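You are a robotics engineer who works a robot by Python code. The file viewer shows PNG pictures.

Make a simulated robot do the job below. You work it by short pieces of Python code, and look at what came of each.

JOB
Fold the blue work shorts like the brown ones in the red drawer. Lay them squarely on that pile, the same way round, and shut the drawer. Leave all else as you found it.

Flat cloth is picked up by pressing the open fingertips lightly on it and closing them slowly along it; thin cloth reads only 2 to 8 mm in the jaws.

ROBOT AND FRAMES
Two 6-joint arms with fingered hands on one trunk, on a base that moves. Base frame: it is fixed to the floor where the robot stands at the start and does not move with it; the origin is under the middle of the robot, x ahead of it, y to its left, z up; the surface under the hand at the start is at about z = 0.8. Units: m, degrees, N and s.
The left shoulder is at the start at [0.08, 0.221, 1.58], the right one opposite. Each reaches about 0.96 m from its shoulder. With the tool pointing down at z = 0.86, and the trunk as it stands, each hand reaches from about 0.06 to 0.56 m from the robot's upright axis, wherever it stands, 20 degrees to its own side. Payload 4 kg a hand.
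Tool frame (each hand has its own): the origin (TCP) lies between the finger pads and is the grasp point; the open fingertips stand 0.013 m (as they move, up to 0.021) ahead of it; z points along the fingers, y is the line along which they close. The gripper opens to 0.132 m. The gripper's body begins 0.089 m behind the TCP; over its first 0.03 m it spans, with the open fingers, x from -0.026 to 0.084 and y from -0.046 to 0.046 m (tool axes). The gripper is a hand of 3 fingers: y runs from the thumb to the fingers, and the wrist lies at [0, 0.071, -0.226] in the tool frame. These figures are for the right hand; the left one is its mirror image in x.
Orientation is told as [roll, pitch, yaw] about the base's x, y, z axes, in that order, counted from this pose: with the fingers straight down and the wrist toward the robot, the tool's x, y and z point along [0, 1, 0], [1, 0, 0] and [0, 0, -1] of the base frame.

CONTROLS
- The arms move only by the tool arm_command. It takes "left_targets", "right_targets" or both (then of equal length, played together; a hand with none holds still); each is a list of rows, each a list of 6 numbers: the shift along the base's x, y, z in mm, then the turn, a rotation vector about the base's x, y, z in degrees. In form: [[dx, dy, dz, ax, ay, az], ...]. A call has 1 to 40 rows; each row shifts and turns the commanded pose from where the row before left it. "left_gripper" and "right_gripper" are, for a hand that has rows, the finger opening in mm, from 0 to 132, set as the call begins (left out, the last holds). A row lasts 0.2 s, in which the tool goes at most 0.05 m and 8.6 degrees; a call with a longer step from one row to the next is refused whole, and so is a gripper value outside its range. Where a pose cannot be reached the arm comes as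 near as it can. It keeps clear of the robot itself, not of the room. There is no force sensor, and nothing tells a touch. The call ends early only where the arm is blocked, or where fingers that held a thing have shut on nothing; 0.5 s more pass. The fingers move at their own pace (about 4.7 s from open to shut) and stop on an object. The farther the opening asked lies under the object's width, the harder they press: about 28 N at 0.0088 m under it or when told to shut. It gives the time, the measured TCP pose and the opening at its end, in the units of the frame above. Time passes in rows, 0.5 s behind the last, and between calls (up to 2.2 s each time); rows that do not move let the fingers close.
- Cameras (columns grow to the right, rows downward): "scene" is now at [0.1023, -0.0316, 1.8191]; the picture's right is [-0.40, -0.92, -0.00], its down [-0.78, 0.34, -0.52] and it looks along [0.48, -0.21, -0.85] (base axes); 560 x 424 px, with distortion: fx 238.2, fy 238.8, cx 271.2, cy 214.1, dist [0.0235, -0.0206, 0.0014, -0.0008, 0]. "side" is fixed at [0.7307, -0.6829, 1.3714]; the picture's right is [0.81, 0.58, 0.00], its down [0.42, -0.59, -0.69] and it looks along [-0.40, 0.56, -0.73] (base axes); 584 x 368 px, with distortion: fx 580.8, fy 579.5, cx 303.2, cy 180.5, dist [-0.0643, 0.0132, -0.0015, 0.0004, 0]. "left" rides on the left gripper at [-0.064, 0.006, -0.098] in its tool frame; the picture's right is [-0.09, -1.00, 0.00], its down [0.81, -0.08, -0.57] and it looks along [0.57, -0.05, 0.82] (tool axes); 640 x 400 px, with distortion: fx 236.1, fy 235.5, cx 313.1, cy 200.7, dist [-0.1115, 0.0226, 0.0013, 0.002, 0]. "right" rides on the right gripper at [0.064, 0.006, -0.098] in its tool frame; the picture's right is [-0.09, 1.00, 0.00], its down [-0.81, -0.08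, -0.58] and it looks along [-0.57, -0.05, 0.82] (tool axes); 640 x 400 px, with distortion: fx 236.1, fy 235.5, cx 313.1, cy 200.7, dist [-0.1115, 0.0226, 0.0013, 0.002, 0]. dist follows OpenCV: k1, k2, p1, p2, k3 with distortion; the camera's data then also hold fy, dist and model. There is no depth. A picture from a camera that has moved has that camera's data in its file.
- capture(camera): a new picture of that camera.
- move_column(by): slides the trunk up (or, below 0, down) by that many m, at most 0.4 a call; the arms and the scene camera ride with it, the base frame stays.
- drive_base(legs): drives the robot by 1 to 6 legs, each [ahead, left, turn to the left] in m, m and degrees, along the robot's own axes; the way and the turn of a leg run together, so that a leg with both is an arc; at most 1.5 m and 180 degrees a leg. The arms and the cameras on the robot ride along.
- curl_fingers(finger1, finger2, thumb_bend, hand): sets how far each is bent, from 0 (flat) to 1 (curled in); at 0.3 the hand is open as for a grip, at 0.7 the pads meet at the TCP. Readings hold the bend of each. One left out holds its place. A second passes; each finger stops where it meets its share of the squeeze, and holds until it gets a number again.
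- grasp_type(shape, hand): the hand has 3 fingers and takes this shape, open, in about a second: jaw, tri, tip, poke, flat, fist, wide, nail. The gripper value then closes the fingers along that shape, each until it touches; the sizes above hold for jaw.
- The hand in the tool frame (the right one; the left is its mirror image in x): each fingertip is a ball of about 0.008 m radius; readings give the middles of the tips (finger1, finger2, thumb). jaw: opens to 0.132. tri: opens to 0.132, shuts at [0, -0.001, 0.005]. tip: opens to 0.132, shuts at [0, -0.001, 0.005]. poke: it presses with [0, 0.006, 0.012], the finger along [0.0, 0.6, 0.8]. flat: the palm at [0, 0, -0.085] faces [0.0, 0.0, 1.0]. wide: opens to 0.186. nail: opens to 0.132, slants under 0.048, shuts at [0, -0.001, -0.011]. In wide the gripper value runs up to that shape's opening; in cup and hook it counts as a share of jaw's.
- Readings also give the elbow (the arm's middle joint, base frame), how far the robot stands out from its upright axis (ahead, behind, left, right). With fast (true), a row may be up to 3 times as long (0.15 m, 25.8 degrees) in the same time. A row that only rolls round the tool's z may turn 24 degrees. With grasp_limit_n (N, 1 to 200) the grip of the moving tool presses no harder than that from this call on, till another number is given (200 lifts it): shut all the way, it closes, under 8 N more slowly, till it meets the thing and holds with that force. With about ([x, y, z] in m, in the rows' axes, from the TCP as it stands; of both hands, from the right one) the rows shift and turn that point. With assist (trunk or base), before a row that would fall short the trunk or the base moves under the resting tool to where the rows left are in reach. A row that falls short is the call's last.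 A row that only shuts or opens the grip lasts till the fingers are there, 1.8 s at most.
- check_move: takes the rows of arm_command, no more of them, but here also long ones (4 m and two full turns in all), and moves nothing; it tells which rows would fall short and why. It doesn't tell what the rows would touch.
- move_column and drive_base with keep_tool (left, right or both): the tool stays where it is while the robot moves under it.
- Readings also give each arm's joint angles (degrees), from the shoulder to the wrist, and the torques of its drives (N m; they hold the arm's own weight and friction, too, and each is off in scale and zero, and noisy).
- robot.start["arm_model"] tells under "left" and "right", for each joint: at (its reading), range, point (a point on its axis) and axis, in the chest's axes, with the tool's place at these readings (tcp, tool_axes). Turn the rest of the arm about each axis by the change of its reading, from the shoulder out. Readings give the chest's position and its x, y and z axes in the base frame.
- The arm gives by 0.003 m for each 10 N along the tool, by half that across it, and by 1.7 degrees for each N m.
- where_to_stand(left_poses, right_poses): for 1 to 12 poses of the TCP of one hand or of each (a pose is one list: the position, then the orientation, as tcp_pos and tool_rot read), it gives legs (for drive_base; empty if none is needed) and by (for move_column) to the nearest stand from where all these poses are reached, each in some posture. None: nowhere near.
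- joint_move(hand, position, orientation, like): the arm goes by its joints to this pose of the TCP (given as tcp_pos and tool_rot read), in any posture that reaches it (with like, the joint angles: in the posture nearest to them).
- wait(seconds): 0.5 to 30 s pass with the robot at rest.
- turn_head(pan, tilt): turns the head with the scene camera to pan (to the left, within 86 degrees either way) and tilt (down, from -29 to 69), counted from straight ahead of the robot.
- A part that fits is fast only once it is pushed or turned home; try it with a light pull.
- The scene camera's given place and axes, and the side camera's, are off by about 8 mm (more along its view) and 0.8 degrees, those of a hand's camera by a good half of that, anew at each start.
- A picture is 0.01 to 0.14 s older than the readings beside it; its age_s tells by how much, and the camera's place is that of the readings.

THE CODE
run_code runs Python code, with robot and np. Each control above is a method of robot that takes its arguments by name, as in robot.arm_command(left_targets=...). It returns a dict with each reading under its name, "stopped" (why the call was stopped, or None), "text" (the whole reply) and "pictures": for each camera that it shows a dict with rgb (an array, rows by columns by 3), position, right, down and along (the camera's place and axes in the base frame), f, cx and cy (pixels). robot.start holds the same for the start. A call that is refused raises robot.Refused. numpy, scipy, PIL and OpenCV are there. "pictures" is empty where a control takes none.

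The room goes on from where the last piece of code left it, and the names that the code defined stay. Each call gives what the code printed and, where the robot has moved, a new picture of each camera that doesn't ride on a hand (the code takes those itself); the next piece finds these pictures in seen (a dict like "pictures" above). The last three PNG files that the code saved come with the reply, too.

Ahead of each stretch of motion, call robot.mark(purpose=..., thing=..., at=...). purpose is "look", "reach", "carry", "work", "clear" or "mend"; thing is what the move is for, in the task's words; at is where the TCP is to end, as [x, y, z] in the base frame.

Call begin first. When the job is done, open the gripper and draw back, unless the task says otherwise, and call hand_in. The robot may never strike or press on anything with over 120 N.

Request:
begin()

```text
The code runs in /workdir/runs/start0.
clock: 0.0
left_tcp_pos: [0.4907, -0.0251, 0.9234]
left_tool_rot: [0.1, 0.1, 0.0]
left_opening: 0.1319
left_shape: jaw
left_bend: [0.3, 0.3, 0.3]
left_fingertips: [[-0.0119, 0.0744, 0.0054], [0.0112, 0.074, 0.0043], [0.0, -0.0747, 0.0043]]
left_joint angles: [-27.1, 29.1, 0.0, 46.8, 18.3, -111.6, 28.4]
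left_joint torques: [-1.11, 20.96, 3.05, 9.17, 0.04, -0.89, -0.12]
left_elbow: [0.272, 0.123, 1.27]
right_tcp_pos: [0.3608, -0.4604, 0.8991]
right_tool_rot: [0.0, 0.1, -0.1]
right_opening: 0.1319
right_shape: jaw
right_bend: [0.3, 0.3, 0.3]
right_fingertips: [[0.0113, 0.0737, 0.0049], [-0.0116, 0.0737, 0.0047], [-0.0004, -0.0747, 0.0033]]
right_joint angles: [34.3, 8.0, 0.0, 73.6, -23.4, -114.4, -37.6]
right_joint torques: [0.24, 9.48, -0.43, 3.93, -0.35, -0.34, -0.04]
right_elbow: [0.154, -0.272, 1.214]
trunk travel left (down, up): [-0.832, 0.008]
robot x, y, heading: [0.0, -0.0007, 0.2]
stands out: [0.63, 0.29, 0.32, 0.52]
chest position: [0.0037, -0.0019, 1.5795]
chest axes: [[1.0, 0.0, -0.0023], [0.0, 1.0, 0.0012], [0.0023, -0.0012, 1.0]]
head pan, tilt: [-23.4, 58.3]
at 0 s; pictures: scene, side
```

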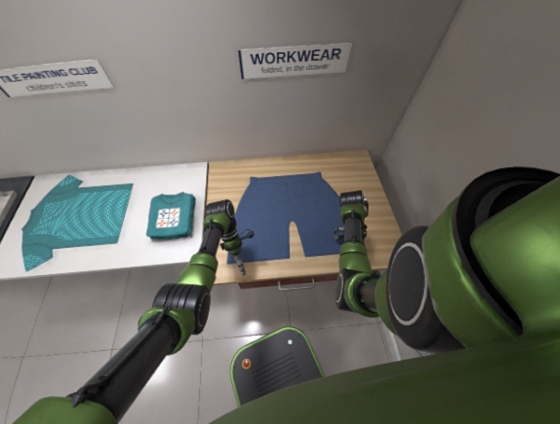

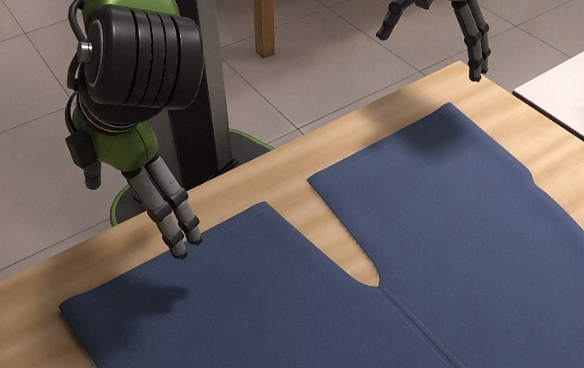

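```python
from PIL import Image
import cv2, json
print(robot.start.keys())
print({k:(v if k not in ('pictures','arm_model') else None) for k,v in robot.start.items() if k!='text'})
print(robot.start['arm_model'])
P={}
for c in ['scene','side','left','right']:
    r=robot.capture(camera=c)
    p=r['pictures'][c]; P[c]=p
    print(c,{k:v for k,v in p.items() if k!='rgb'})
def save(p,name,s=2,crop=None):
    im=p['rgb'] if isinstance(p,dict) else p
    im=Image.fromarray(np.asarray(im).astype(np.uint8))
    if crop: im=im.crop(crop)
    im=im.resize((int(im.width*s),int(im.height*s)),Image.LANCZOS)
    im.save(name)
save(P['scene'],'scene.png',3,(150,100,450,380))
save(P['left'],'left.png',2)
save(P['right'],'right.png',2)
```

```text
dict_keys(['stopped', 'text', 'clock', 'left_tcp_pos', 'left_tool_rot', 'left_opening', 'left_shape', 'left_bend', 'left_fingertips', 'left_joint angles', 'left_joint torques', 'left_elbow', 'right_tcp_pos', 'right_tool_rot', 'right_opening', 'right_shape', 'right_bend', 'right_fingertips', 'right_joint angles', 'right_joint torques', 'right_elbow', 'trunk travel left (down, up)', 'robot x, y, heading', 'stands out', 'chest position', 'chest axes', 'head pan, tilt', 'pictures', 'arm_model'])
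{'stopped': None, 'clock': 0.0, 'left_tcp_pos': [0.4907, -0.0251, 0.9234], 'left_tool_rot': [0.1, 0.1, 0.0], 'left_opening': 0.1319, 'left_shape': 'jaw', 'left_bend': [0.3, 0.3, 0.3], 'left_fingertips': [[-0.0119, 0.0744, 0.0054], [0.0112, 0.074, 0.0043], [0.0, -0.0747, 0.0043]], 'left_joint angles': [-27.1, 29.1, 0.0, 46.8, 18.3, -111.6, 28.4], 'left_joint torques': [-1.11, 20.96, 3.05, 9.17, 0.04, -0.89, -0.12], 'left_elbow': [0.272, 0.123, 1.27], 'right_tcp_pos': [0.3608, -0.4604, 0.8991], 'right_tool_rot': [0.0, 0.1, -0.1], 'right_opening': 0.1319, 'right_shape': 'jaw', 'right_bend': [0.3, 0.3, 0.3], 'right_fingertips': [[0.0113, 0.0737, 0.0049], [-0.0116, 0.0737, 0.0047], [-0.0004, -0.0747, 0.0033]], 'right_joint angles': [34.3, 8.0, 0.0, 73.6, -23.4, -114.4, -37.6], 'right_joint torques': [0.24, 9.48, -0.43, 3.93, -0.35, -0.34, -0.04], 'right_elbow': [0.154, -0.272, 1.214], 'trunk travel left (down, up)': [-0.832, 0.008], 'robot x, y, heading': [0.0, -0.0007, 0.2], 'stands out': [0.63, 0.29, 0.32, 0.52], 'chest position': [0.0037, -0.0019, 1.5795], 'chest axes': [[1.0, 0.0, -0.0023], [0.0, 1.0, 0.0012], [0.0023, -0.0012, 1.0]], 'head pan, tilt': [-23.4, 58.3], 'pictures': None, 'arm_model': None}
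{'left': {'at': [-27.08, 29.09, 0.0, 46.83, 18.32, -111.58, 28.35], 'range': [[-107.0, 107.0], [-66.0, 124.0], [0.0, 0.0], [2.0, 147.0], [-164.0, 164.0], [-115.0, 115.0], [-172.0, 172.0]], 'point': [[0.0761, 0.2228, 0.1037], [0.0763, 0.2227, 0.0001], [0.1252, 0.1977, -0.0981], [0.2689, 0.1243, -0.3086], [0.3553, 0.0801, -0.3718], [0.5563, -0.0227, -0.4278], [0.5115, -0.0227, -0.4816]], 'axis': [[-0.0023, 0.0012, 1.0], [-0.4552, -0.8904, 0.0], [0.0, 0.0, 0.0], [-0.4552, -0.8904, 0.0], [-0.8642, 0.4418, 0.2407], [-0.3647, -0.8797, 0.305], [0.6401, 0.001, 0.7683]], 'slides': [False, False, False, False, False, False, False], 'tcp': [0.4864, -0.0229, -0.6537], 'tool_axes': [[-0.0002, 1.0, -0.0012], [1.0, 0.0002, 0.0035], [0.0035, -0.0012, -1.0]]}, 'right': {'at': [34.32, 8.02, 0.0, 73.62, -23.4, -114.41, -37.62], 'range': [[-107.0, 107.0], [-66.0, 124.0], [0.0, 0.0], [2.0, 147.0], [-164.0, 164.0], [-115.0, 115.0], [-172.0, 172.0]], 'point': [[0.076, -0.2188, 0.1042], [0.0763, -0.219, 0.0006], [0.0895, -0.2279, -0.1108], [0.1514, -0.2701, -0.3652], [0.2364, -0.3281, -0.4184], [0.4265, -0.4578, -0.4517], [0.3817, -0.4579, -0.5054]], 'axis': [[0.0023, -0.0012, -1.0], [-0.5638, -0.8259, -0.0003], [0.0, 0.0, 0.0], [-0.5638, -0.8259, -0.0003], [0.8175, -0.558, -0.1429], [-0.4707, -0.7901, 0.3927], [-0.6402, -0.0005, -0.7682]], 'slides': [False, False, False, False, False, False, False], 'tcp': [0.3565, -0.4582, -0.6775], 'tool_axes': [[0.0022, 1.0, -0.0024], [1.0, -0.0022, 0.0034], [0.0033, -0.0024, -1.0]]}}
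scene {'position': array([ 0.1023, -0.0316,  1.8191]), 'right': array([-3.967e-01, -9.179e-01, -2.000e-04]), 'down': array([-0.7821,  0.3381, -0.5235]), 'along': array([ 0.4806, -0.2076, -0.852 ]), 'f': 238.2, 'cx': 271.2, 'cy': 214.1, 'fy': 238.8, 'dist': array([ 0.0235, -0.0206,  0.0014, -0.0008,  0.    ]), 'model': 'radial', 'age_s': 0.05}
side {'position': array([ 0.7307, -0.6829,  1.3714]), 'right': array([0.8141, 0.5808, 0.    ]), 'down': array([ 0.4217, -0.5911, -0.6875]), 'along': array([-0.3993,  0.5597, -0.7262]), 'f': 580.8, 'cx': 303.2, 'cy': 180.5, 'fy': 579.5, 'dist': array([-0.0643,  0.0132, -0.0015,  0.0004,  0.    ]), 'model': 'radial', 'age_s': 0.077}
left {'position': array([ 0.4976, -0.0887,  1.0224]), 'right': array([-9.957e-01, -9.310e-02,  1.000e-04]), 'down': array([-0.076 ,  0.8145,  0.5752]), 'along': array([-0.0537,  0.5726, -0.818 ]), 'f': 236.1, 'cx': 313.1, 'cy': 200.7, 'fy': 235.5, 'dist': array([-0.1115,  0.0226,  0.0013,  0.002 ,  0.    ]), 'model': 'radial', 'age_s': 0.035}
right {'position': array([ 0.3673, -0.3954,  0.9977]), 'right': array([ 9.955e-01, -9.470e-02, -5.000e-04]), 'down': array([-0.077 , -0.8136,  0.5763]), 'along': array([-0.0549, -0.5737, -0.8173]), 'f': 236.1, 'cx': 313.1, 'cy': 200.7, 'fy': 235.5, 'dist': array([-0.1115,  0.0226,  0.0013,  0.002 ,  0.    ]), 'model': 'radial', 'age_s': 0.027}
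at 0 s; pictures: scene.png, left.png, right.png
```

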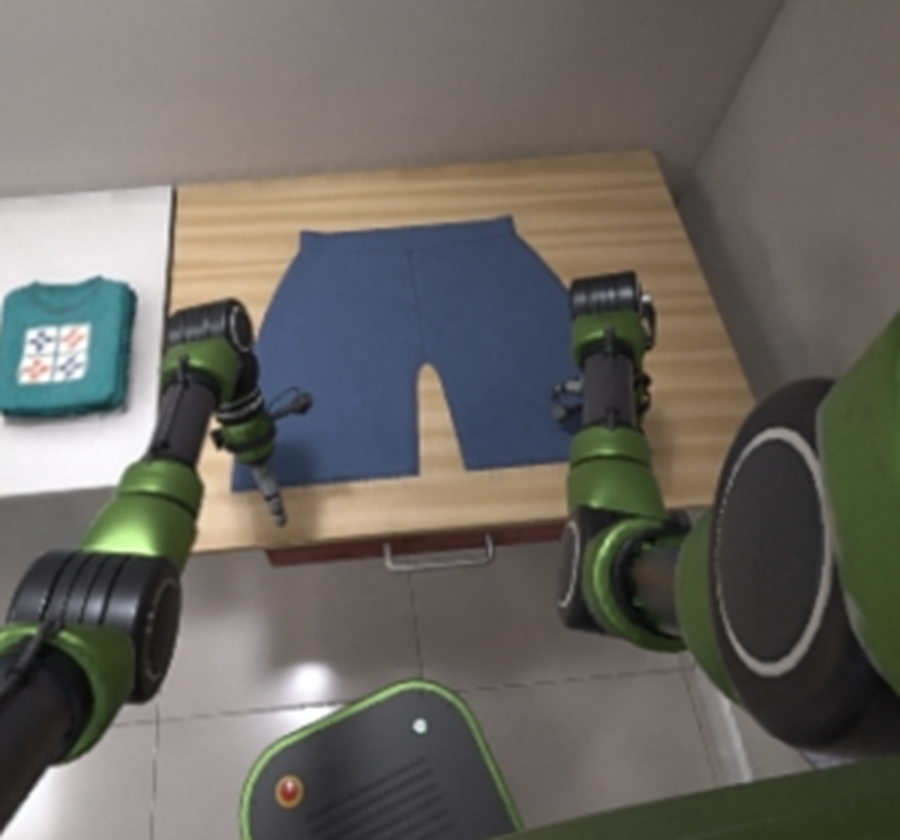

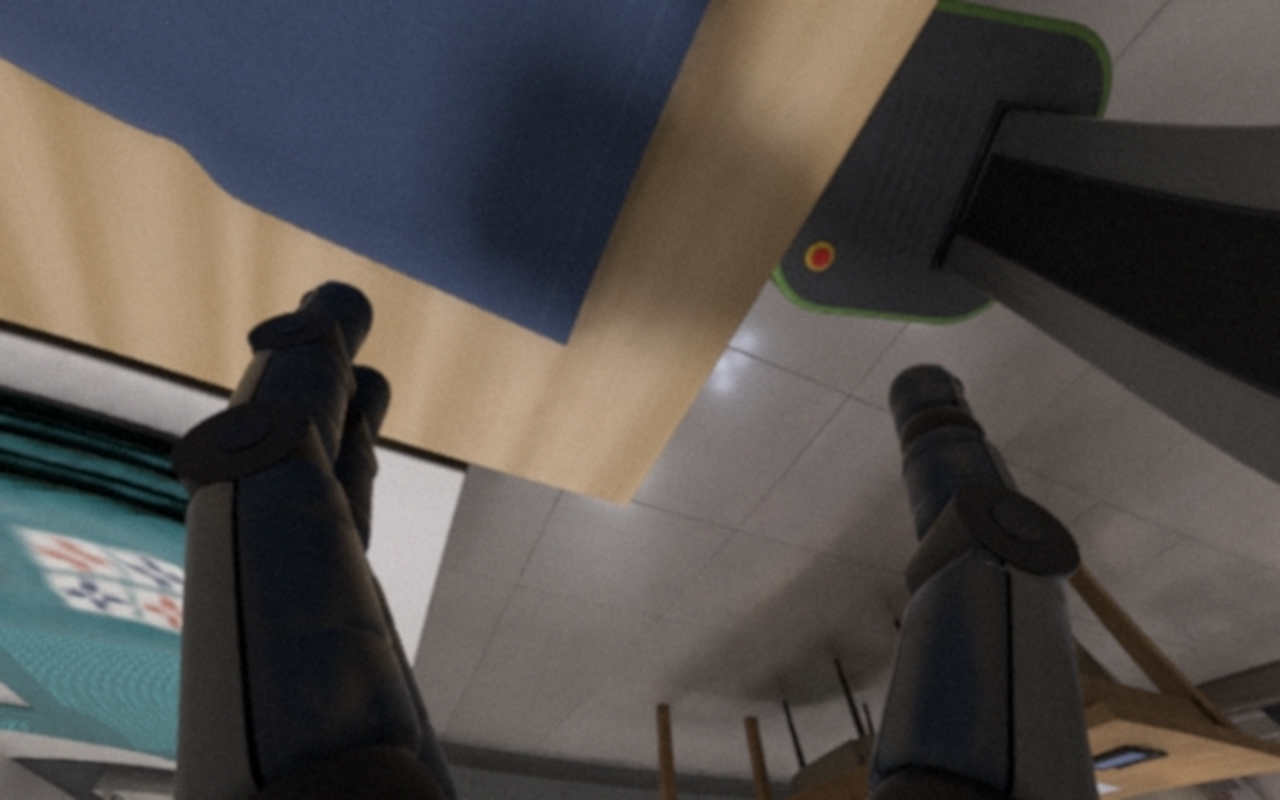

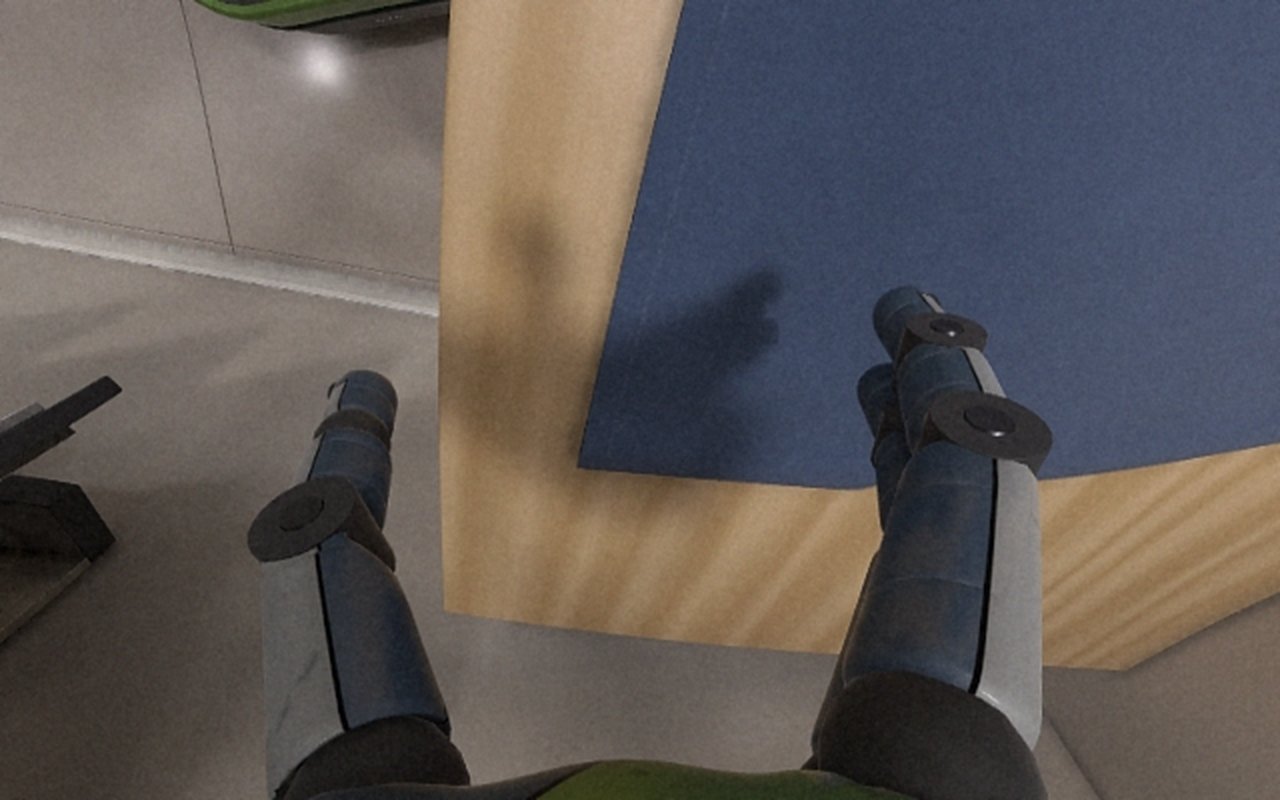

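```python
from scipy.spatial.transform import Rotation as Rot
def Kd(p):
    return np.array([[p['f'],0,p['cx']],[0,p.get('fy',p['f']),p['cy']],[0,0,1.]]), np.asarray(p.get('dist',np.zeros(5)),float)
def Rc(p):
    M=np.stack([p['right'],p['down'],p['along']]).astype(float)
    u,s,vt=np.linalg.svd(M); return u@vt
def ray(p,uv):
    K,d=Kd(p)
    n=cv2.undistortPointsIter(np.array(uv,float).reshape(-1,1,2),K,d,None,None,(cv2.TERM_CRITERIA_COUNT|cv2.TERM_CRITERIA_EPS,100,1e-9)).reshape(-1,2)
    v=np.c_[n,np.ones(len(n))]@Rc(p)
    return v/np.linalg.norm(v,axis=1,keepdims=True)
def onz(p,uv,z):
    v=ray(p,uv); o=np.asarray(p['position'],float)
    t=(z-o[2])/v[:,2]
    return (o+v*t[:,None]).squeeze()
def proj(p,X):
    X=np.asarray(X,float).reshape(-1,3)
    c=(X-np.asarray(p['position']))@Rc(p).T
    K,d=Kd(p)
    x=c[:,0]/c[:,2]; y=c[:,1]/c[:,2]; r2=x*x+y*y
    rad=1+d[0]*r2+d[1]*r2**2+d[4]*r2**3
    xd=x*rad+2*d[2]*x*y+d[3]*(r2+2*x*x); yd=y*rad+d[2]*(r2+2*y*y)+2*d[3]*x*y
    uv=np.c_[K[0,0]*xd+K[0,2],K[1,1]*yd+K[1,2]]
    uv[(c[:,2]<=0.01)|(r2>(3.2 if abs(d[0])>0.1 else 2.6))]=-1e4
    return uv
def tri(pairs):
    A=np.zeros((3,3));b=np.zeros(3);L=[]
    for p,uv in pairs:
        v=ray(p,uv)[0];o=np.asarray(p['position'],float);M=np.eye(3)-np.outer(v,v);A+=M;b+=M@o;L.append((M,o))
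    X=np.linalg.solve(A,b)
    return X,[float(np.linalg.norm(M@(X-o))) for M,o in L]
np.set_printoptions(precision=4,suppress=True,linewidth=160)
save(P['side'],'side.png',2)
save(P['scene'],'scene.png',6,(195,135,405,305))
print(tri([(P['side'],(449,102)),(P['left'],(568/2,344/2))]))
print(tri([(P['side'],(59,305)),(P['right'],(578/2,466/2))]))
print(tri([(P['side'],(460,60)),(P['left'],(628/2,504/2))]))
print(tri([(P['side'],(449,102)),(P['scene'],(150+232/3,100+491/3))]))
print(tri([(P['side'],(379,287)),(P['scene'],(150+428/3,100+362/3))]))
print(tri([(P['side'],(307,179)),(P['scene'],(150+419/3,100+474/3))]))
print(tri([(P['side'],(265,201)),(P['scene'],(150+467/3,100+470/3))]))
```

```text
(array([0.5113, 0.0229, 0.8088]), [0.006610398629304009, 0.006610398629303816])
(array([ 0.3216, -0.5659,  0.816 ]), [0.004992714827821147, 0.004992714827821105])
(array([0.4718, 0.1451, 0.8021]), [0.004216048633962153, 0.004216048633962223])
(array([0.5109, 0.0013, 0.8201]), [0.0012516819017714374, 0.0012516819017714099])
(array([ 0.5905, -0.3506,  0.8279]), [0.004514986892633151, 0.004514986892633408])
(array([ 0.4279, -0.2569,  0.8215]), [0.004129204345648959, 0.004129204345648883])
(array([ 0.4064, -0.3222,  0.8237]), [0.006554905673646761, 0.006554905673646779])
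at 0 s; pictures: side.png, scene.png
```

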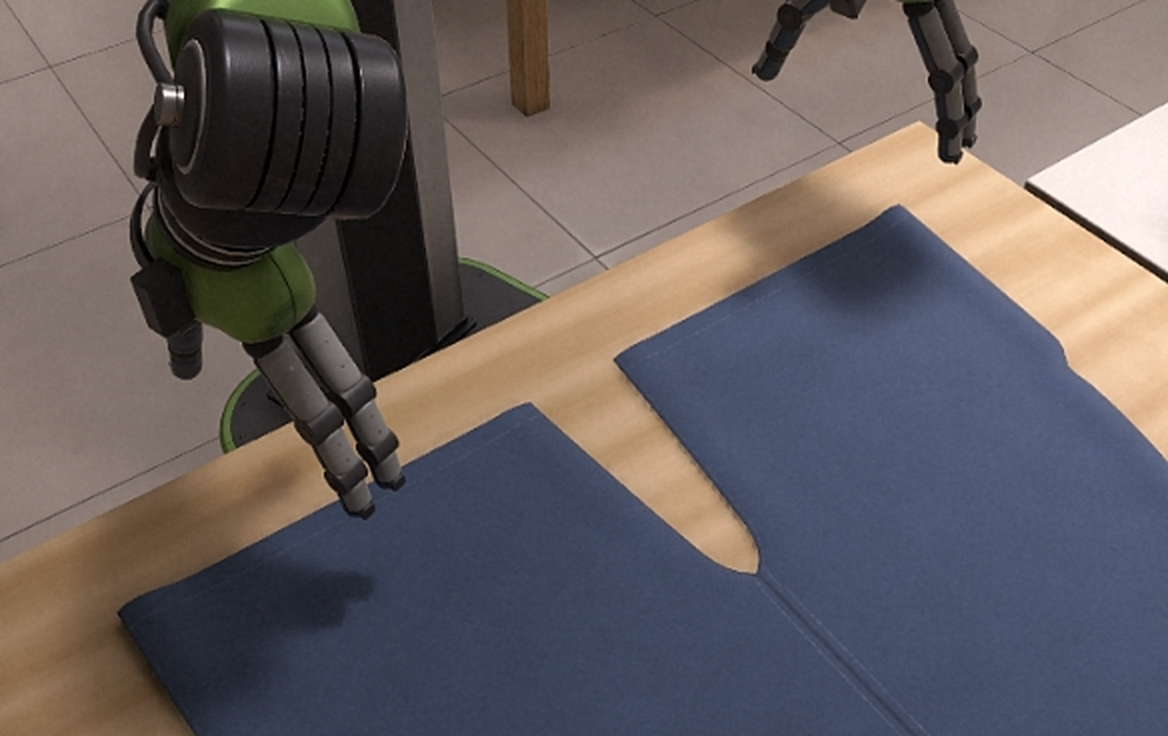

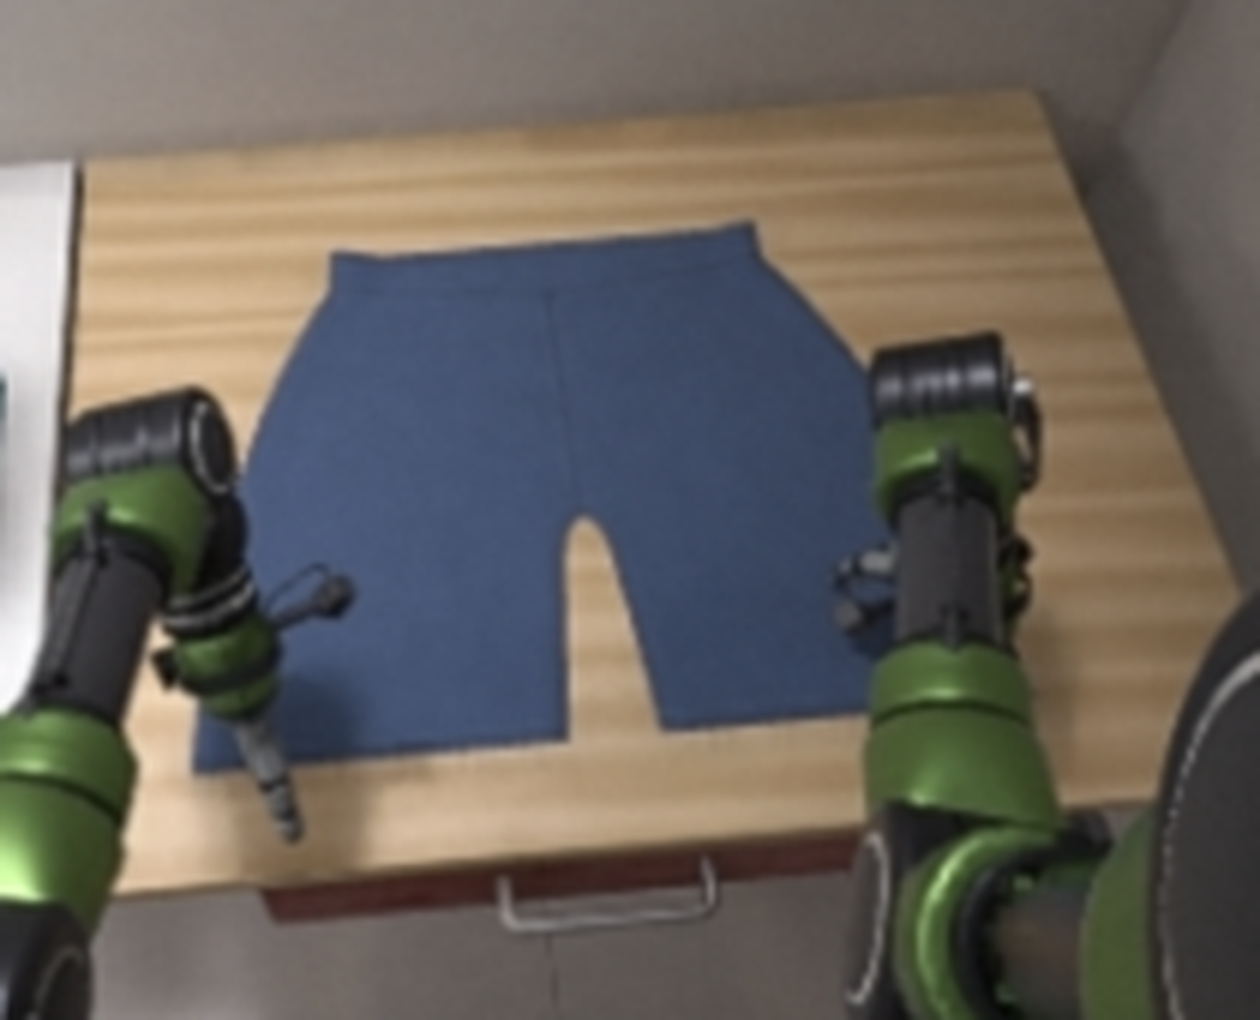

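```python
from PIL import ImageDraw
for z in (0.80,0.81):
    print('z',z)
    a=onz(P['side'],[(0,283),(460,60)],z); print('side edge',a, np.degrees(np.arctan2(*(a[1]-a[0])[[1,0]])))
    a=onz(P['left'],[(938/2,0),(628/2,504/2)],z); print('left edge',a, np.degrees(np.arctan2(*(a[1]-a[0])[[1,0]])))
    a=onz(P['right'],[(443/2,610/2),(451/2,0),(1128/2,669/2)],z); print('right edge',a, np.degrees(np.arctan2(*(a[1]-a[0])[[1,0]])))
    sc=lambda x,y:(195+x/6-0.5,135+y/6-0.5)
    a=onz(P['scene'],[sc(1140,800),sc(110,898),sc(85,158),sc(1032,92)],z); print('scene edge',a, np.degrees(np.arctan2(*(a[1]-a[0])[[1,0]])))
    print('shorts',onz(P['scene'],[sc(193,773),sc(570,740),sc(663,729),sc(585,514),sc(331,252),sc(753,222)],z))
for z in (0.7,0.72,0.75):
    print('handle',z,onz(P['scene'],[sc(512,925),sc(712,908),sc(503,880),sc(706,860),sc(275,920)],z))
```

```text
z 0.8
side edge [[ 0.2223 -0.5867  0.8   ]
 [ 0.4694  0.1424  0.8   ]] 71.27853380410272
left edge [[ 0.381  -0.1345  0.8   ]
 [ 0.4738  0.1524  0.8   ]] 72.07424353652677
right edge [[ 0.1906 -0.7215  0.8   ]
 [ 0.3102 -0.3613  0.8   ]
 [ 0.8537 -0.9329  0.8   ]] 71.632163999722
scene edge [[ 0.2262 -0.6275  0.8   ]
 [ 0.4563  0.0851  0.8   ]
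 [ 1.1537 -0.0905  0.8   ]
 [ 0.8649 -0.9838  0.8   ]] 72.1107858291363
shorts [[ 0.5205  0.0035  0.8   ]
 [ 0.4326 -0.2641  0.8   ]
 [ 0.4126 -0.3323  0.8   ]
 [ 0.6041 -0.3603  0.8   ]
 [ 0.9492 -0.2671  0.8   ]
 [ 0.8261 -0.6439  0.8   ]]
z 0.81
side edge [[ 0.2312 -0.5883  0.81  ]
 [ 0.474   0.1279  0.81  ]] 71.27853380410272
left edge [[ 0.3862 -0.1324  0.81  ]
 [ 0.4749  0.1416  0.81  ]] 72.07424353652678
right edge [[ 0.1995 -0.705   0.81  ]
 [ 0.3131 -0.363   0.81  ]
 [ 0.8291 -0.9057  0.81  ]] 71.63216399972198
scene edge [[ 0.225  -0.6217  0.81  ]
 [ 0.4528  0.0839  0.81  ]
 [ 1.1433 -0.0899  0.81  ]
 [ 0.8574 -0.9745  0.81  ]] 72.1107858291363
shorts [[ 0.5164  0.0032  0.81  ]
 [ 0.4293 -0.2618  0.81  ]
 [ 0.4096 -0.3293  0.81  ]
 [ 0.5992 -0.3571  0.81  ]
 [ 0.9409 -0.2648  0.81  ]
 [ 0.819  -0.6379  0.81  ]]
handle 0.7 [[ 0.348  -0.1811  0.7   ]
 [ 0.2985 -0.3286  0.7   ]
 [ 0.3821 -0.1889  0.7   ]
 [ 0.3331 -0.3422  0.7   ]
 [ 0.4241 -0.0152  0.7   ]]
handle 0.72 [[ 0.3436 -0.1784  0.72  ]
 [ 0.295  -0.3233  0.72  ]
 [ 0.3771 -0.1861  0.72  ]
 [ 0.329  -0.3367  0.72  ]
 [ 0.4183 -0.0155  0.72  ]]
handle 0.75 [[ 0.337  -0.1744  0.75  ]
 [ 0.2897 -0.3153  0.75  ]
 [ 0.3696 -0.1819  0.75  ]
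 [ 0.3228 -0.3283  0.75  ]
 [ 0.4097 -0.0159  0.75  ]]
at 0 s; pictures: none, as the robot has not moved
```

```python
TH=-18.2
Rt=Rot.from_euler('z',TH,degrees=True).as_matrix()
def T(X): return np.asarray(X,float)@Rt      # base -> table (u,v,z)
def B(U): return np.asarray(U,float)@Rt.T    # table -> base
X,e=tri([(P['left'],(410,128.5)),(P['scene'],(150+289/3-.5,100+791/3-.5))]); print('estop',X,e)
zb=X[2]-0.02
print('column',onz(P['left'],[(945/2,265/2),(1012/2,110/2),(992/2,300/2),(1100/2,118/2)],zb))
print('base',onz(P['left'],[(772/2,275/2),(815/2,312/2),(940/2,322/2),(1110/2,80/2),(1070/2,20/2),(940/2,2/2)],zb))
print('base scene',onz(P['scene'],[(150+x/3,100+y/3) for x,y in [(240,820),(280,740),(410,680),(470,720),(520,830)]],zb))
print('right wall foot',T(onz(P['right'],[(0,120),(219,158)],0)))
def ortho(p,z,ur=(0.3,1.15),vr=(-0.7,0.35),res=0.001,grid=0.1,name=None,marks=None):
    us=np.arange(ur[1],ur[0],-res); vs=np.arange(vr[1],vr[0],-res)
    V,U=np.meshgrid(vs,us)
    X=B(np.c_[U.ravel(),V.ravel(),np.full(U.size,z)])
    uv=proj(p,X).astype(np.float32)
    im=cv2.remap(np.ascontiguousarray(p['rgb']),uv[:,0].reshape(U.shape),uv[:,1].reshape(U.shape),cv2.INTER_CUBIC)
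    I=Image.fromarray(im)
    if grid:
        d=ImageDraw.Draw(I,'RGBA')
        for u in np.arange(np.ceil(ur[0]/grid)*grid,ur[1],grid):
            y=(ur[1]-u)/res; d.line([(0,y),(I.width,y)],fill=(255,255,0,70)); d.text((2,y+1),'u%.2f'%u,fill=(255,255,0,255))
        for v in np.arange(np.ceil(vr[0]/grid)*grid,vr[1],grid):
            x=(vr[1]-v)/res; d.line([(x,0),(x,I.height)],fill=(255,255,0,70)); d.text((x+2,2),'v%.2f'%v,fill=(255,255,0,255))
        for m in (marks or []):
            x=(vr[1]-m[1])/res;y=(ur[1]-m[0])/res; d.ellipse([x-3,y-3,x+3,y+3],outline=(255,0,0,255))
    if name: I.save(name)
    return I
ortho(P['scene'],0.805,name='o_scene.png'); ortho(P['side'],0.805,name='o_side.png')
a=ortho(P['left'],0.805); b=ortho(P['right'],0.805)
a=np.array(a);b=np.array(b); a[:,500:]=b[:,500:]; Image.fromarray(a).save('o_hands.png')
```

```text
estop [0.157  0.1079 0.2731] [0.010931124786143128, 0.010931124786143174]
column [[-0.076   0.1087  0.2531]
 [-0.0761 -0.1373  0.2531]
 [-0.1992  0.1592  0.2531]
 [-0.2231 -0.149   0.2531]]
base [[ 0.225   0.1642  0.2531]
 [ 0.1293  0.223   0.2531]
 [-0.1169  0.2145  0.2531]
 [-0.2057 -0.1963  0.2531]
 [-0.1012 -0.2529  0.2531]
 [ 0.0906 -0.2454  0.2531]]
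base scene [[ 0.1441  0.1944  0.2531]
 [ 0.2339  0.0852  0.2531]
 [ 0.2286 -0.1866  0.2531]
 [ 0.1196 -0.2633  0.2531]
 [-0.0708 -0.2644  0.2531]]
right wall foot [[-0.9191 -0.8158  0.    ]
 [ 0.143  -0.8052  0.    ]]
at 0 s; pictures: o_scene.png, o_side.png, o_hands.png
```

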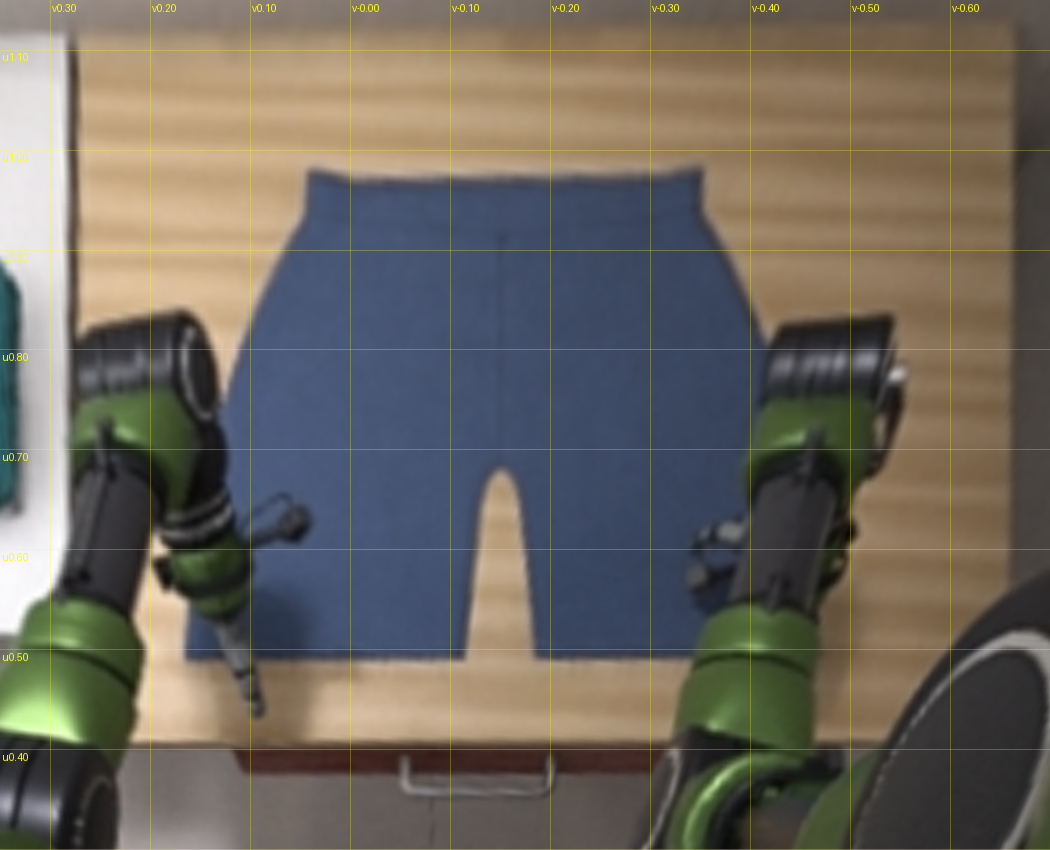

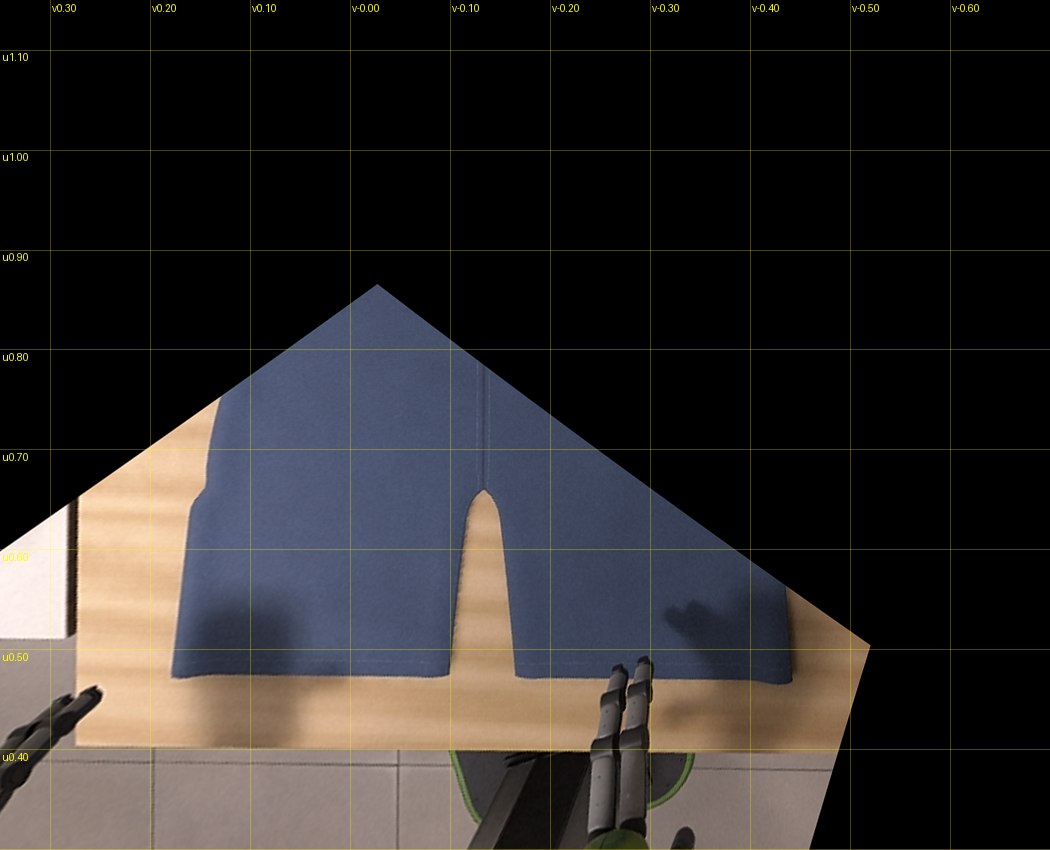

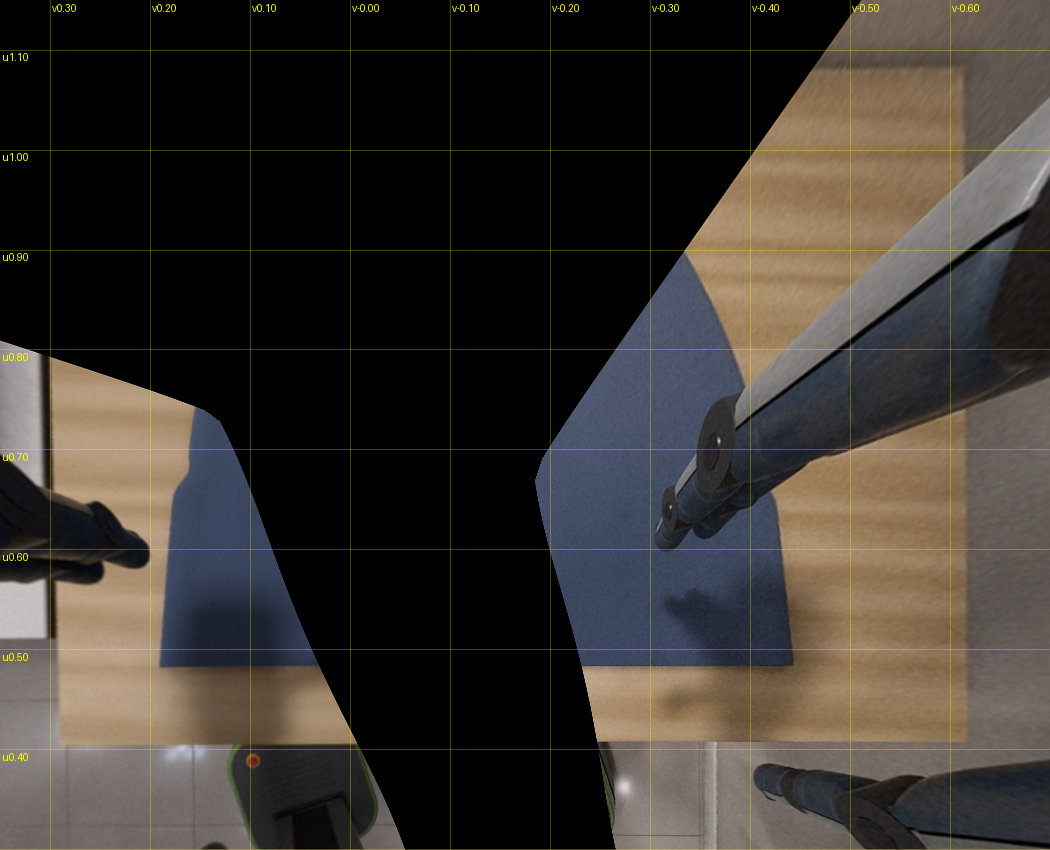

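```python
from scipy.optimize import least_squares
AM=robot.start['arm_model']
R0=np.array([[0,1,0],[1,0,0],[0,0,-1.]]).T   # columns: tool axes at rpy 0
def rpy2R(r): return Rot.from_euler('xyz',r,degrees=True).as_matrix()@R0
def R2rpy(R): return Rot.from_matrix(R@R0.T).as_euler('xyz',degrees=True)
def rv(v): return Rot.from_rotvec(np.radians(v)).as_matrix()
JI=[0,1,3,4,5,6]
def fk(h,q):
    m=AM[h]; R=np.eye(3); t=np.zeros(3); pts=[]
    for i in range(7):
        p=np.array(m['point'][i]); pts.append(R@p+t)
        if i==2: continue
        a=np.array(m['axis'][i]); a=a/np.linalg.norm(a)
        Ri=Rot.from_rotvec(a*np.radians(q[i]-m['at'][i])).as_matrix()
        t=R@(p-Ri@p)+t; R=R@Ri
    A=np.array(m['tool_axes']).T; u,s,vt=np.linalg.svd(A)
    return R@np.array(m['tcp'])+t, R@(u@vt), np.array(pts)
def ik(h,pos,R,q0,free=False):
    rg=np.array(AM[h]['range'])[JI]
    def f(x):
        q=np.zeros(7);q[JI]=x;p,Rr,_=fk(h,q)
        return np.r_[(p-pos)*5,Rot.from_matrix(Rr@R.T).as_rotvec()]
    x0=np.clip(np.array(q0,float)[JI],rg[:,0]+.01,rg[:,1]-.01)
    s=least_squares(f,x0,bounds=(rg[:,0],rg[:,1]),x_scale=30,max_nfev=60)
    q=np.zeros(7);q[JI]=s.x
    return q,np.linalg.norm(s.fun[:3])/5,np.degrees(np.linalg.norm(s.fun[3:]))
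# tool orientation in table axes: yaw about z first, then a tilt (rotation vector, table axes)
def Rtab(yaw=0,tilt=(0,0,0)): return rv(tilt)@rv([0,0,yaw])@R0
def ikT(h,U,RT,stand,q0):
    su,sv,hd,cz=stand
    Rs=rv([0,0,hd])
    return ik(h,Rs.T@(np.array(U)-[su,sv,cz]),Rs.T@RT,q0)
qL=AM['left']['at'];qR=AM['right']['at']
for cz in (1.38,1.28):
  for su in (-0.05,-0.15):
    for pitch in (-60,-75,-90):
        print('cz',cz,'su',su,'pitch',pitch)
        q=qL
        for u in (0.38,0.25,0.1,0.03):
            q,e,er=ikT('left',[u,-0.12,0.72],Rtab(0,(0,pitch,0)),(su,-0.125,0,cz),q)
            print('   ',u,np.round(q[JI]),round(e,3),round(er,1))
```

```text
cz 1.38 su -0.05 pitch -60
    0.38 [-48. -11.  89. -16. -65.  54.] 0.0 0.0
    0.25 [-74. -21.  96. -20. -71.  80.] 0.0 0.0
    0.1 [-107.  -20.   97.  -16.  -84.  110.] 0.011 2.9
    0.03 [-107.  -17.   98.   -6.  -88.  110.] 0.043 12.9
cz 1.38 su -0.05 pitch -75
    0.38 [-55. -12.  81. -36. -53.  73.] 0.0 0.0
    0.25 [-84. -19.  86. -38. -68.  99.] 0.0 0.0
    0.1 [-107.  -15.   88.  -25.  -86.  114.] 0.036 8.5
    0.03 [-107.  -12.   90.  -14.  -91.  114.] 0.069 19.2
cz 1.38 su -0.05 pitch -90
    0.38 [-60.  -9.  67. -63. -48. 100.] 0.0 0.0
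    0.25 [-91. -14.  71. -54. -70. 116.] 0.0 0.0
    0.1 [-107.   -7.   72.  -36.  -88.  123.] 0.059 11.7
    0.03 [-107.   -3.   72.  -25.  -94.  124.] 0.094 23.5
cz 1.38 su -0.15 pitch -60
    0.38 [-37.   0.  77. -13. -62.  41.] 0.0 0.0
    0.25 [-53. -14.  91. -17. -66.  59.] 0.0 0.0
    0.1 [-87. -22.  97. -21. -75.  92.] 0.0 0.0
    0.03 [-105.  -21.   96.  -19.  -81.  109.] 0.0 0.0
cz 1.38 su -0.15 pitch -75
    0.38 [-41.  -2.  70. -31. -46.  58.] 0.0 0.0
    0.25 [-61. -14.  83. -37. -56.  78.] 0.0 0.0
    0.1 [-97. -18.  86. -36. -76. 109.] 0.0 0.0
    0.03 [-107.  -16.   87.  -29.  -83.  115.] 0.019 4.2
cz 1.38 su -0.15 pitch -90
    0.38 [-44.   1.  56. -65. -36.  92.] 0.0 0.0
    0.25 [-66. -11.  68. -61. -53. 103.] 0.0 0.0
    0.1 [-104.  -13.   70.  -49.  -79.  123.] 0.0 0.0
    0.03 [-107.   -9.   71.  -40.  -85.  123.] 0.041 7.2
cz 1.28 su -0.05 pitch -60
    0.38 [-48. -14. 108. -15. -81.  49.] 0.0 0.0
    0.25 [-74. -24. 115. -19. -86.  74.] 0.0 0.0
    0.1 [-107.  -22.  116.  -16.  -99.  106.] 0.011 2.9
    0.03 [-107.  -18.  116.   -6. -105.  108.] 0.043 12.9
cz 1.28 su -0.05 pitch -75
    0.38 [-55. -17. 102. -31. -67.  62.] 0.0 0.0
    0.25 [-84. -24. 108. -35. -81.  89.] 0.0 0.0
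    0.1 [-107.  -19.  108.  -25. -101.  107.] 0.035 8.4
    0.03 [-107.  -14.  109.  -15. -107.  110.] 0.069 19.1
cz 1.28 su -0.05 pitch -90
    0.38 [-60. -17.  93. -51. -58.  81.] 0.0 0.0
    0.25 [-91. -22.  96. -51. -81. 102.] 0.0 0.0
    0.1 [-107.  -14.   96.  -37. -102.  112.] 0.059 11.7
    0.03 [-107.   -8.   95.  -27. -110.  116.] 0.094 23.4
cz 1.28 su -0.15 pitch -60
    0.38 [-37.  -3.  97. -12. -79.  37.] 0.0 0.0
    0.25 [-53. -17. 110. -16. -82.  54.] 0.0 0.0
    0.1 [-87. -25. 116. -20. -90.  86.] 0.0 0.0
    0.03 [-105.  -24.  116.  -19.  -97.  103.] 0.0 0.0
cz 1.28 su -0.15 pitch -75
    0.38 [-41.  -7.  93. -25. -61.  48.] 0.0 0.0
    0.25 [-60. -19. 104. -32. -69.  68.] 0.0 0.0
    0.1 [-97. -24. 108. -35. -89.  99.] 0.0 0.0
    0.03 [-107.  -21.  108.  -29.  -98.  107.] 0.019 4.1
cz 1.28 su -0.15 pitch -90
    0.38 [-44.  -7.  85. -46. -47.  67.] 0.0 0.0
    0.25 [-66. -19.  94. -52. -62.  86.] 0.0 0.0
    0.1 [-104.  -21.   96.  -48.  -91.  110.] 0.0 0.0
    0.03 [-107.  -16.   96.  -41.  -99.  112.] 0.041 7.2
at 0 s; pictures: none, as the robot has not moved
```

```python
for uv in [(58,190),(55,270),(20,245),(0,310)]:
    v=T(ray(P['right'],uv)[0]); o=T(P['right']['position']); print(uv,v, 'at wall v=-0.8:',o+v*(-0.8-o[1])/v[1])
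print('legs',T(onz(P['left'],[(332,353),(376,359),(540,285),(418,330),(393,351)],0)))
print('leg side',T(onz(P['side'],[(265,56)],0)))
im=P['right']['rgb'].astype(float)
save(np.clip(im*2,0,255),'right.png',4,(0,100,200,400))
```

```text
(58, 190) [-0.6838 -0.4981 -0.5332] at wall v=-0.8: [-0.2677 -0.8     0.4207]
(55, 270) [-0.633  -0.6745 -0.3799] at wall v=-0.8: [-0.0336 -0.8     0.6941]
(20, 245) [-0.7032 -0.5943 -0.3902] at wall v=-0.8: [-0.1654 -0.8     0.6437]
(0, 310) [-0.6704 -0.6934 -0.2641] at wall v=-0.8: [-0.0488 -0.8     0.7924]
legs [[-0.755   2.4581  0.    ]
 [-1.294   2.4367  0.    ]
 [-1.8167  0.7621  0.    ]
 [-1.283   1.7013  0.    ]
 [-1.3448  2.1858  0.    ]]
leg side [-0.7987  0.6384  0.    ]
at 0 s; pictures: right.png
```

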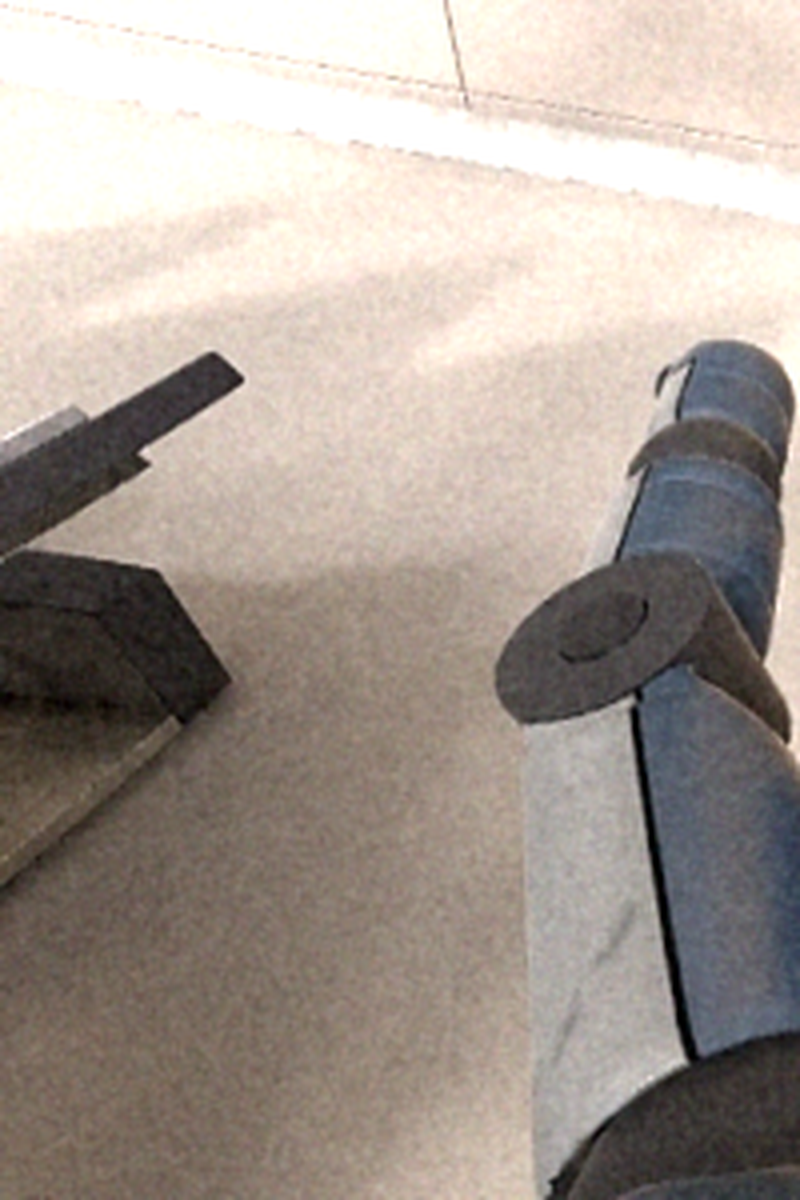

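```python
S=dict(robot.start); LOG=[]
def upd(r):
    for k,v in r.items():
        if k not in ('pictures',): S[k]=v
    if r.get('stopped'): print('STOPPED:',r['stopped'])
    return r
def pose(h): return T(S[h+'_tcp_pos']), Rt.T@rpy2R(S[h+'_tool_rot'])
def stand():
    x,y,hd=S['robot x, y, heading']; c=T(S['chest position'])
    return (c[0],c[1],hd-TH,c[2])
def show():
    for h in ('left','right'):
        U,R=pose(h); print(h,'U',U,'rpyT',np.round(R2rpy(R),1),'open',S[h+'_opening'],'q',S[h+'_joint angles'])
    print('stand',np.round(stand(),3),'t',S['clock'])
def leg_to(u,v,hdT):
    x,y,hd=S['robot x, y, heading']
    d=B([u,v,0])[:2]-[x,y]; d=rv([0,0,-hd])[:2,:2]@d
    th=np.radians(hdT+TH-hd)
    if abs(th)>1e-3:
        V=np.array([[np.sin(th),-(1-np.cos(th))],[1-np.cos(th),np.sin(th)]])/th; d=np.linalg.solve(V,d)
    return [float(d[0]),float(d[1]),float(np.degrees(th))]
def mark(purpose,thing,U): robot.mark(purpose=purpose,thing=thing,at=[round(float(x),4) for x in B(U)])
def cap(*cs):
    out={}
    for c in cs:
        r=robot.capture(camera=c); out[c]=r['pictures'][c]
    LOG.append((dict(S),out)); return out
P0=P; S0=dict(S)
mark('reach','red drawer',[0.29,-0.125,0.923])
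leg=leg_to(-0.2,-0.10,0); print(leg)
r=upd(robot.drive_base(legs=[leg])); show()
r=upd(robot.turn_head(pan=0,tilt=60))
P=cap('scene','side','left','right')
save(P['scene'],'scene.png',2); save(P['left'],'left.png',2); save(P['right'],'right.png',2)
```

```text
[-0.21444518892215383, -0.0663306718542379, -18.400000000000002]
STOPPED: stopped in leg 1: the robot was blocked; the commanded pose is now the measured one
left U [ 0.3654 -0.0406  0.9234] rpyT [0.1 0.1 6.4] open 0.1319 q [-27.1, 29.1, 0.0, 46.7, 18.3, -111.6, 28.4]
right U [ 0.2866 -0.4875  0.8994] rpyT [0.1 0.1 6.3] open 0.1319 q [34.2, 8.3, 0.0, 73.3, -23.3, -114.5, -37.5]
stand [-0.121 -0.072  6.6    1.579] t 7.4
at 9 s; pictures: scene, side, scene.png, left.png, right.png
```

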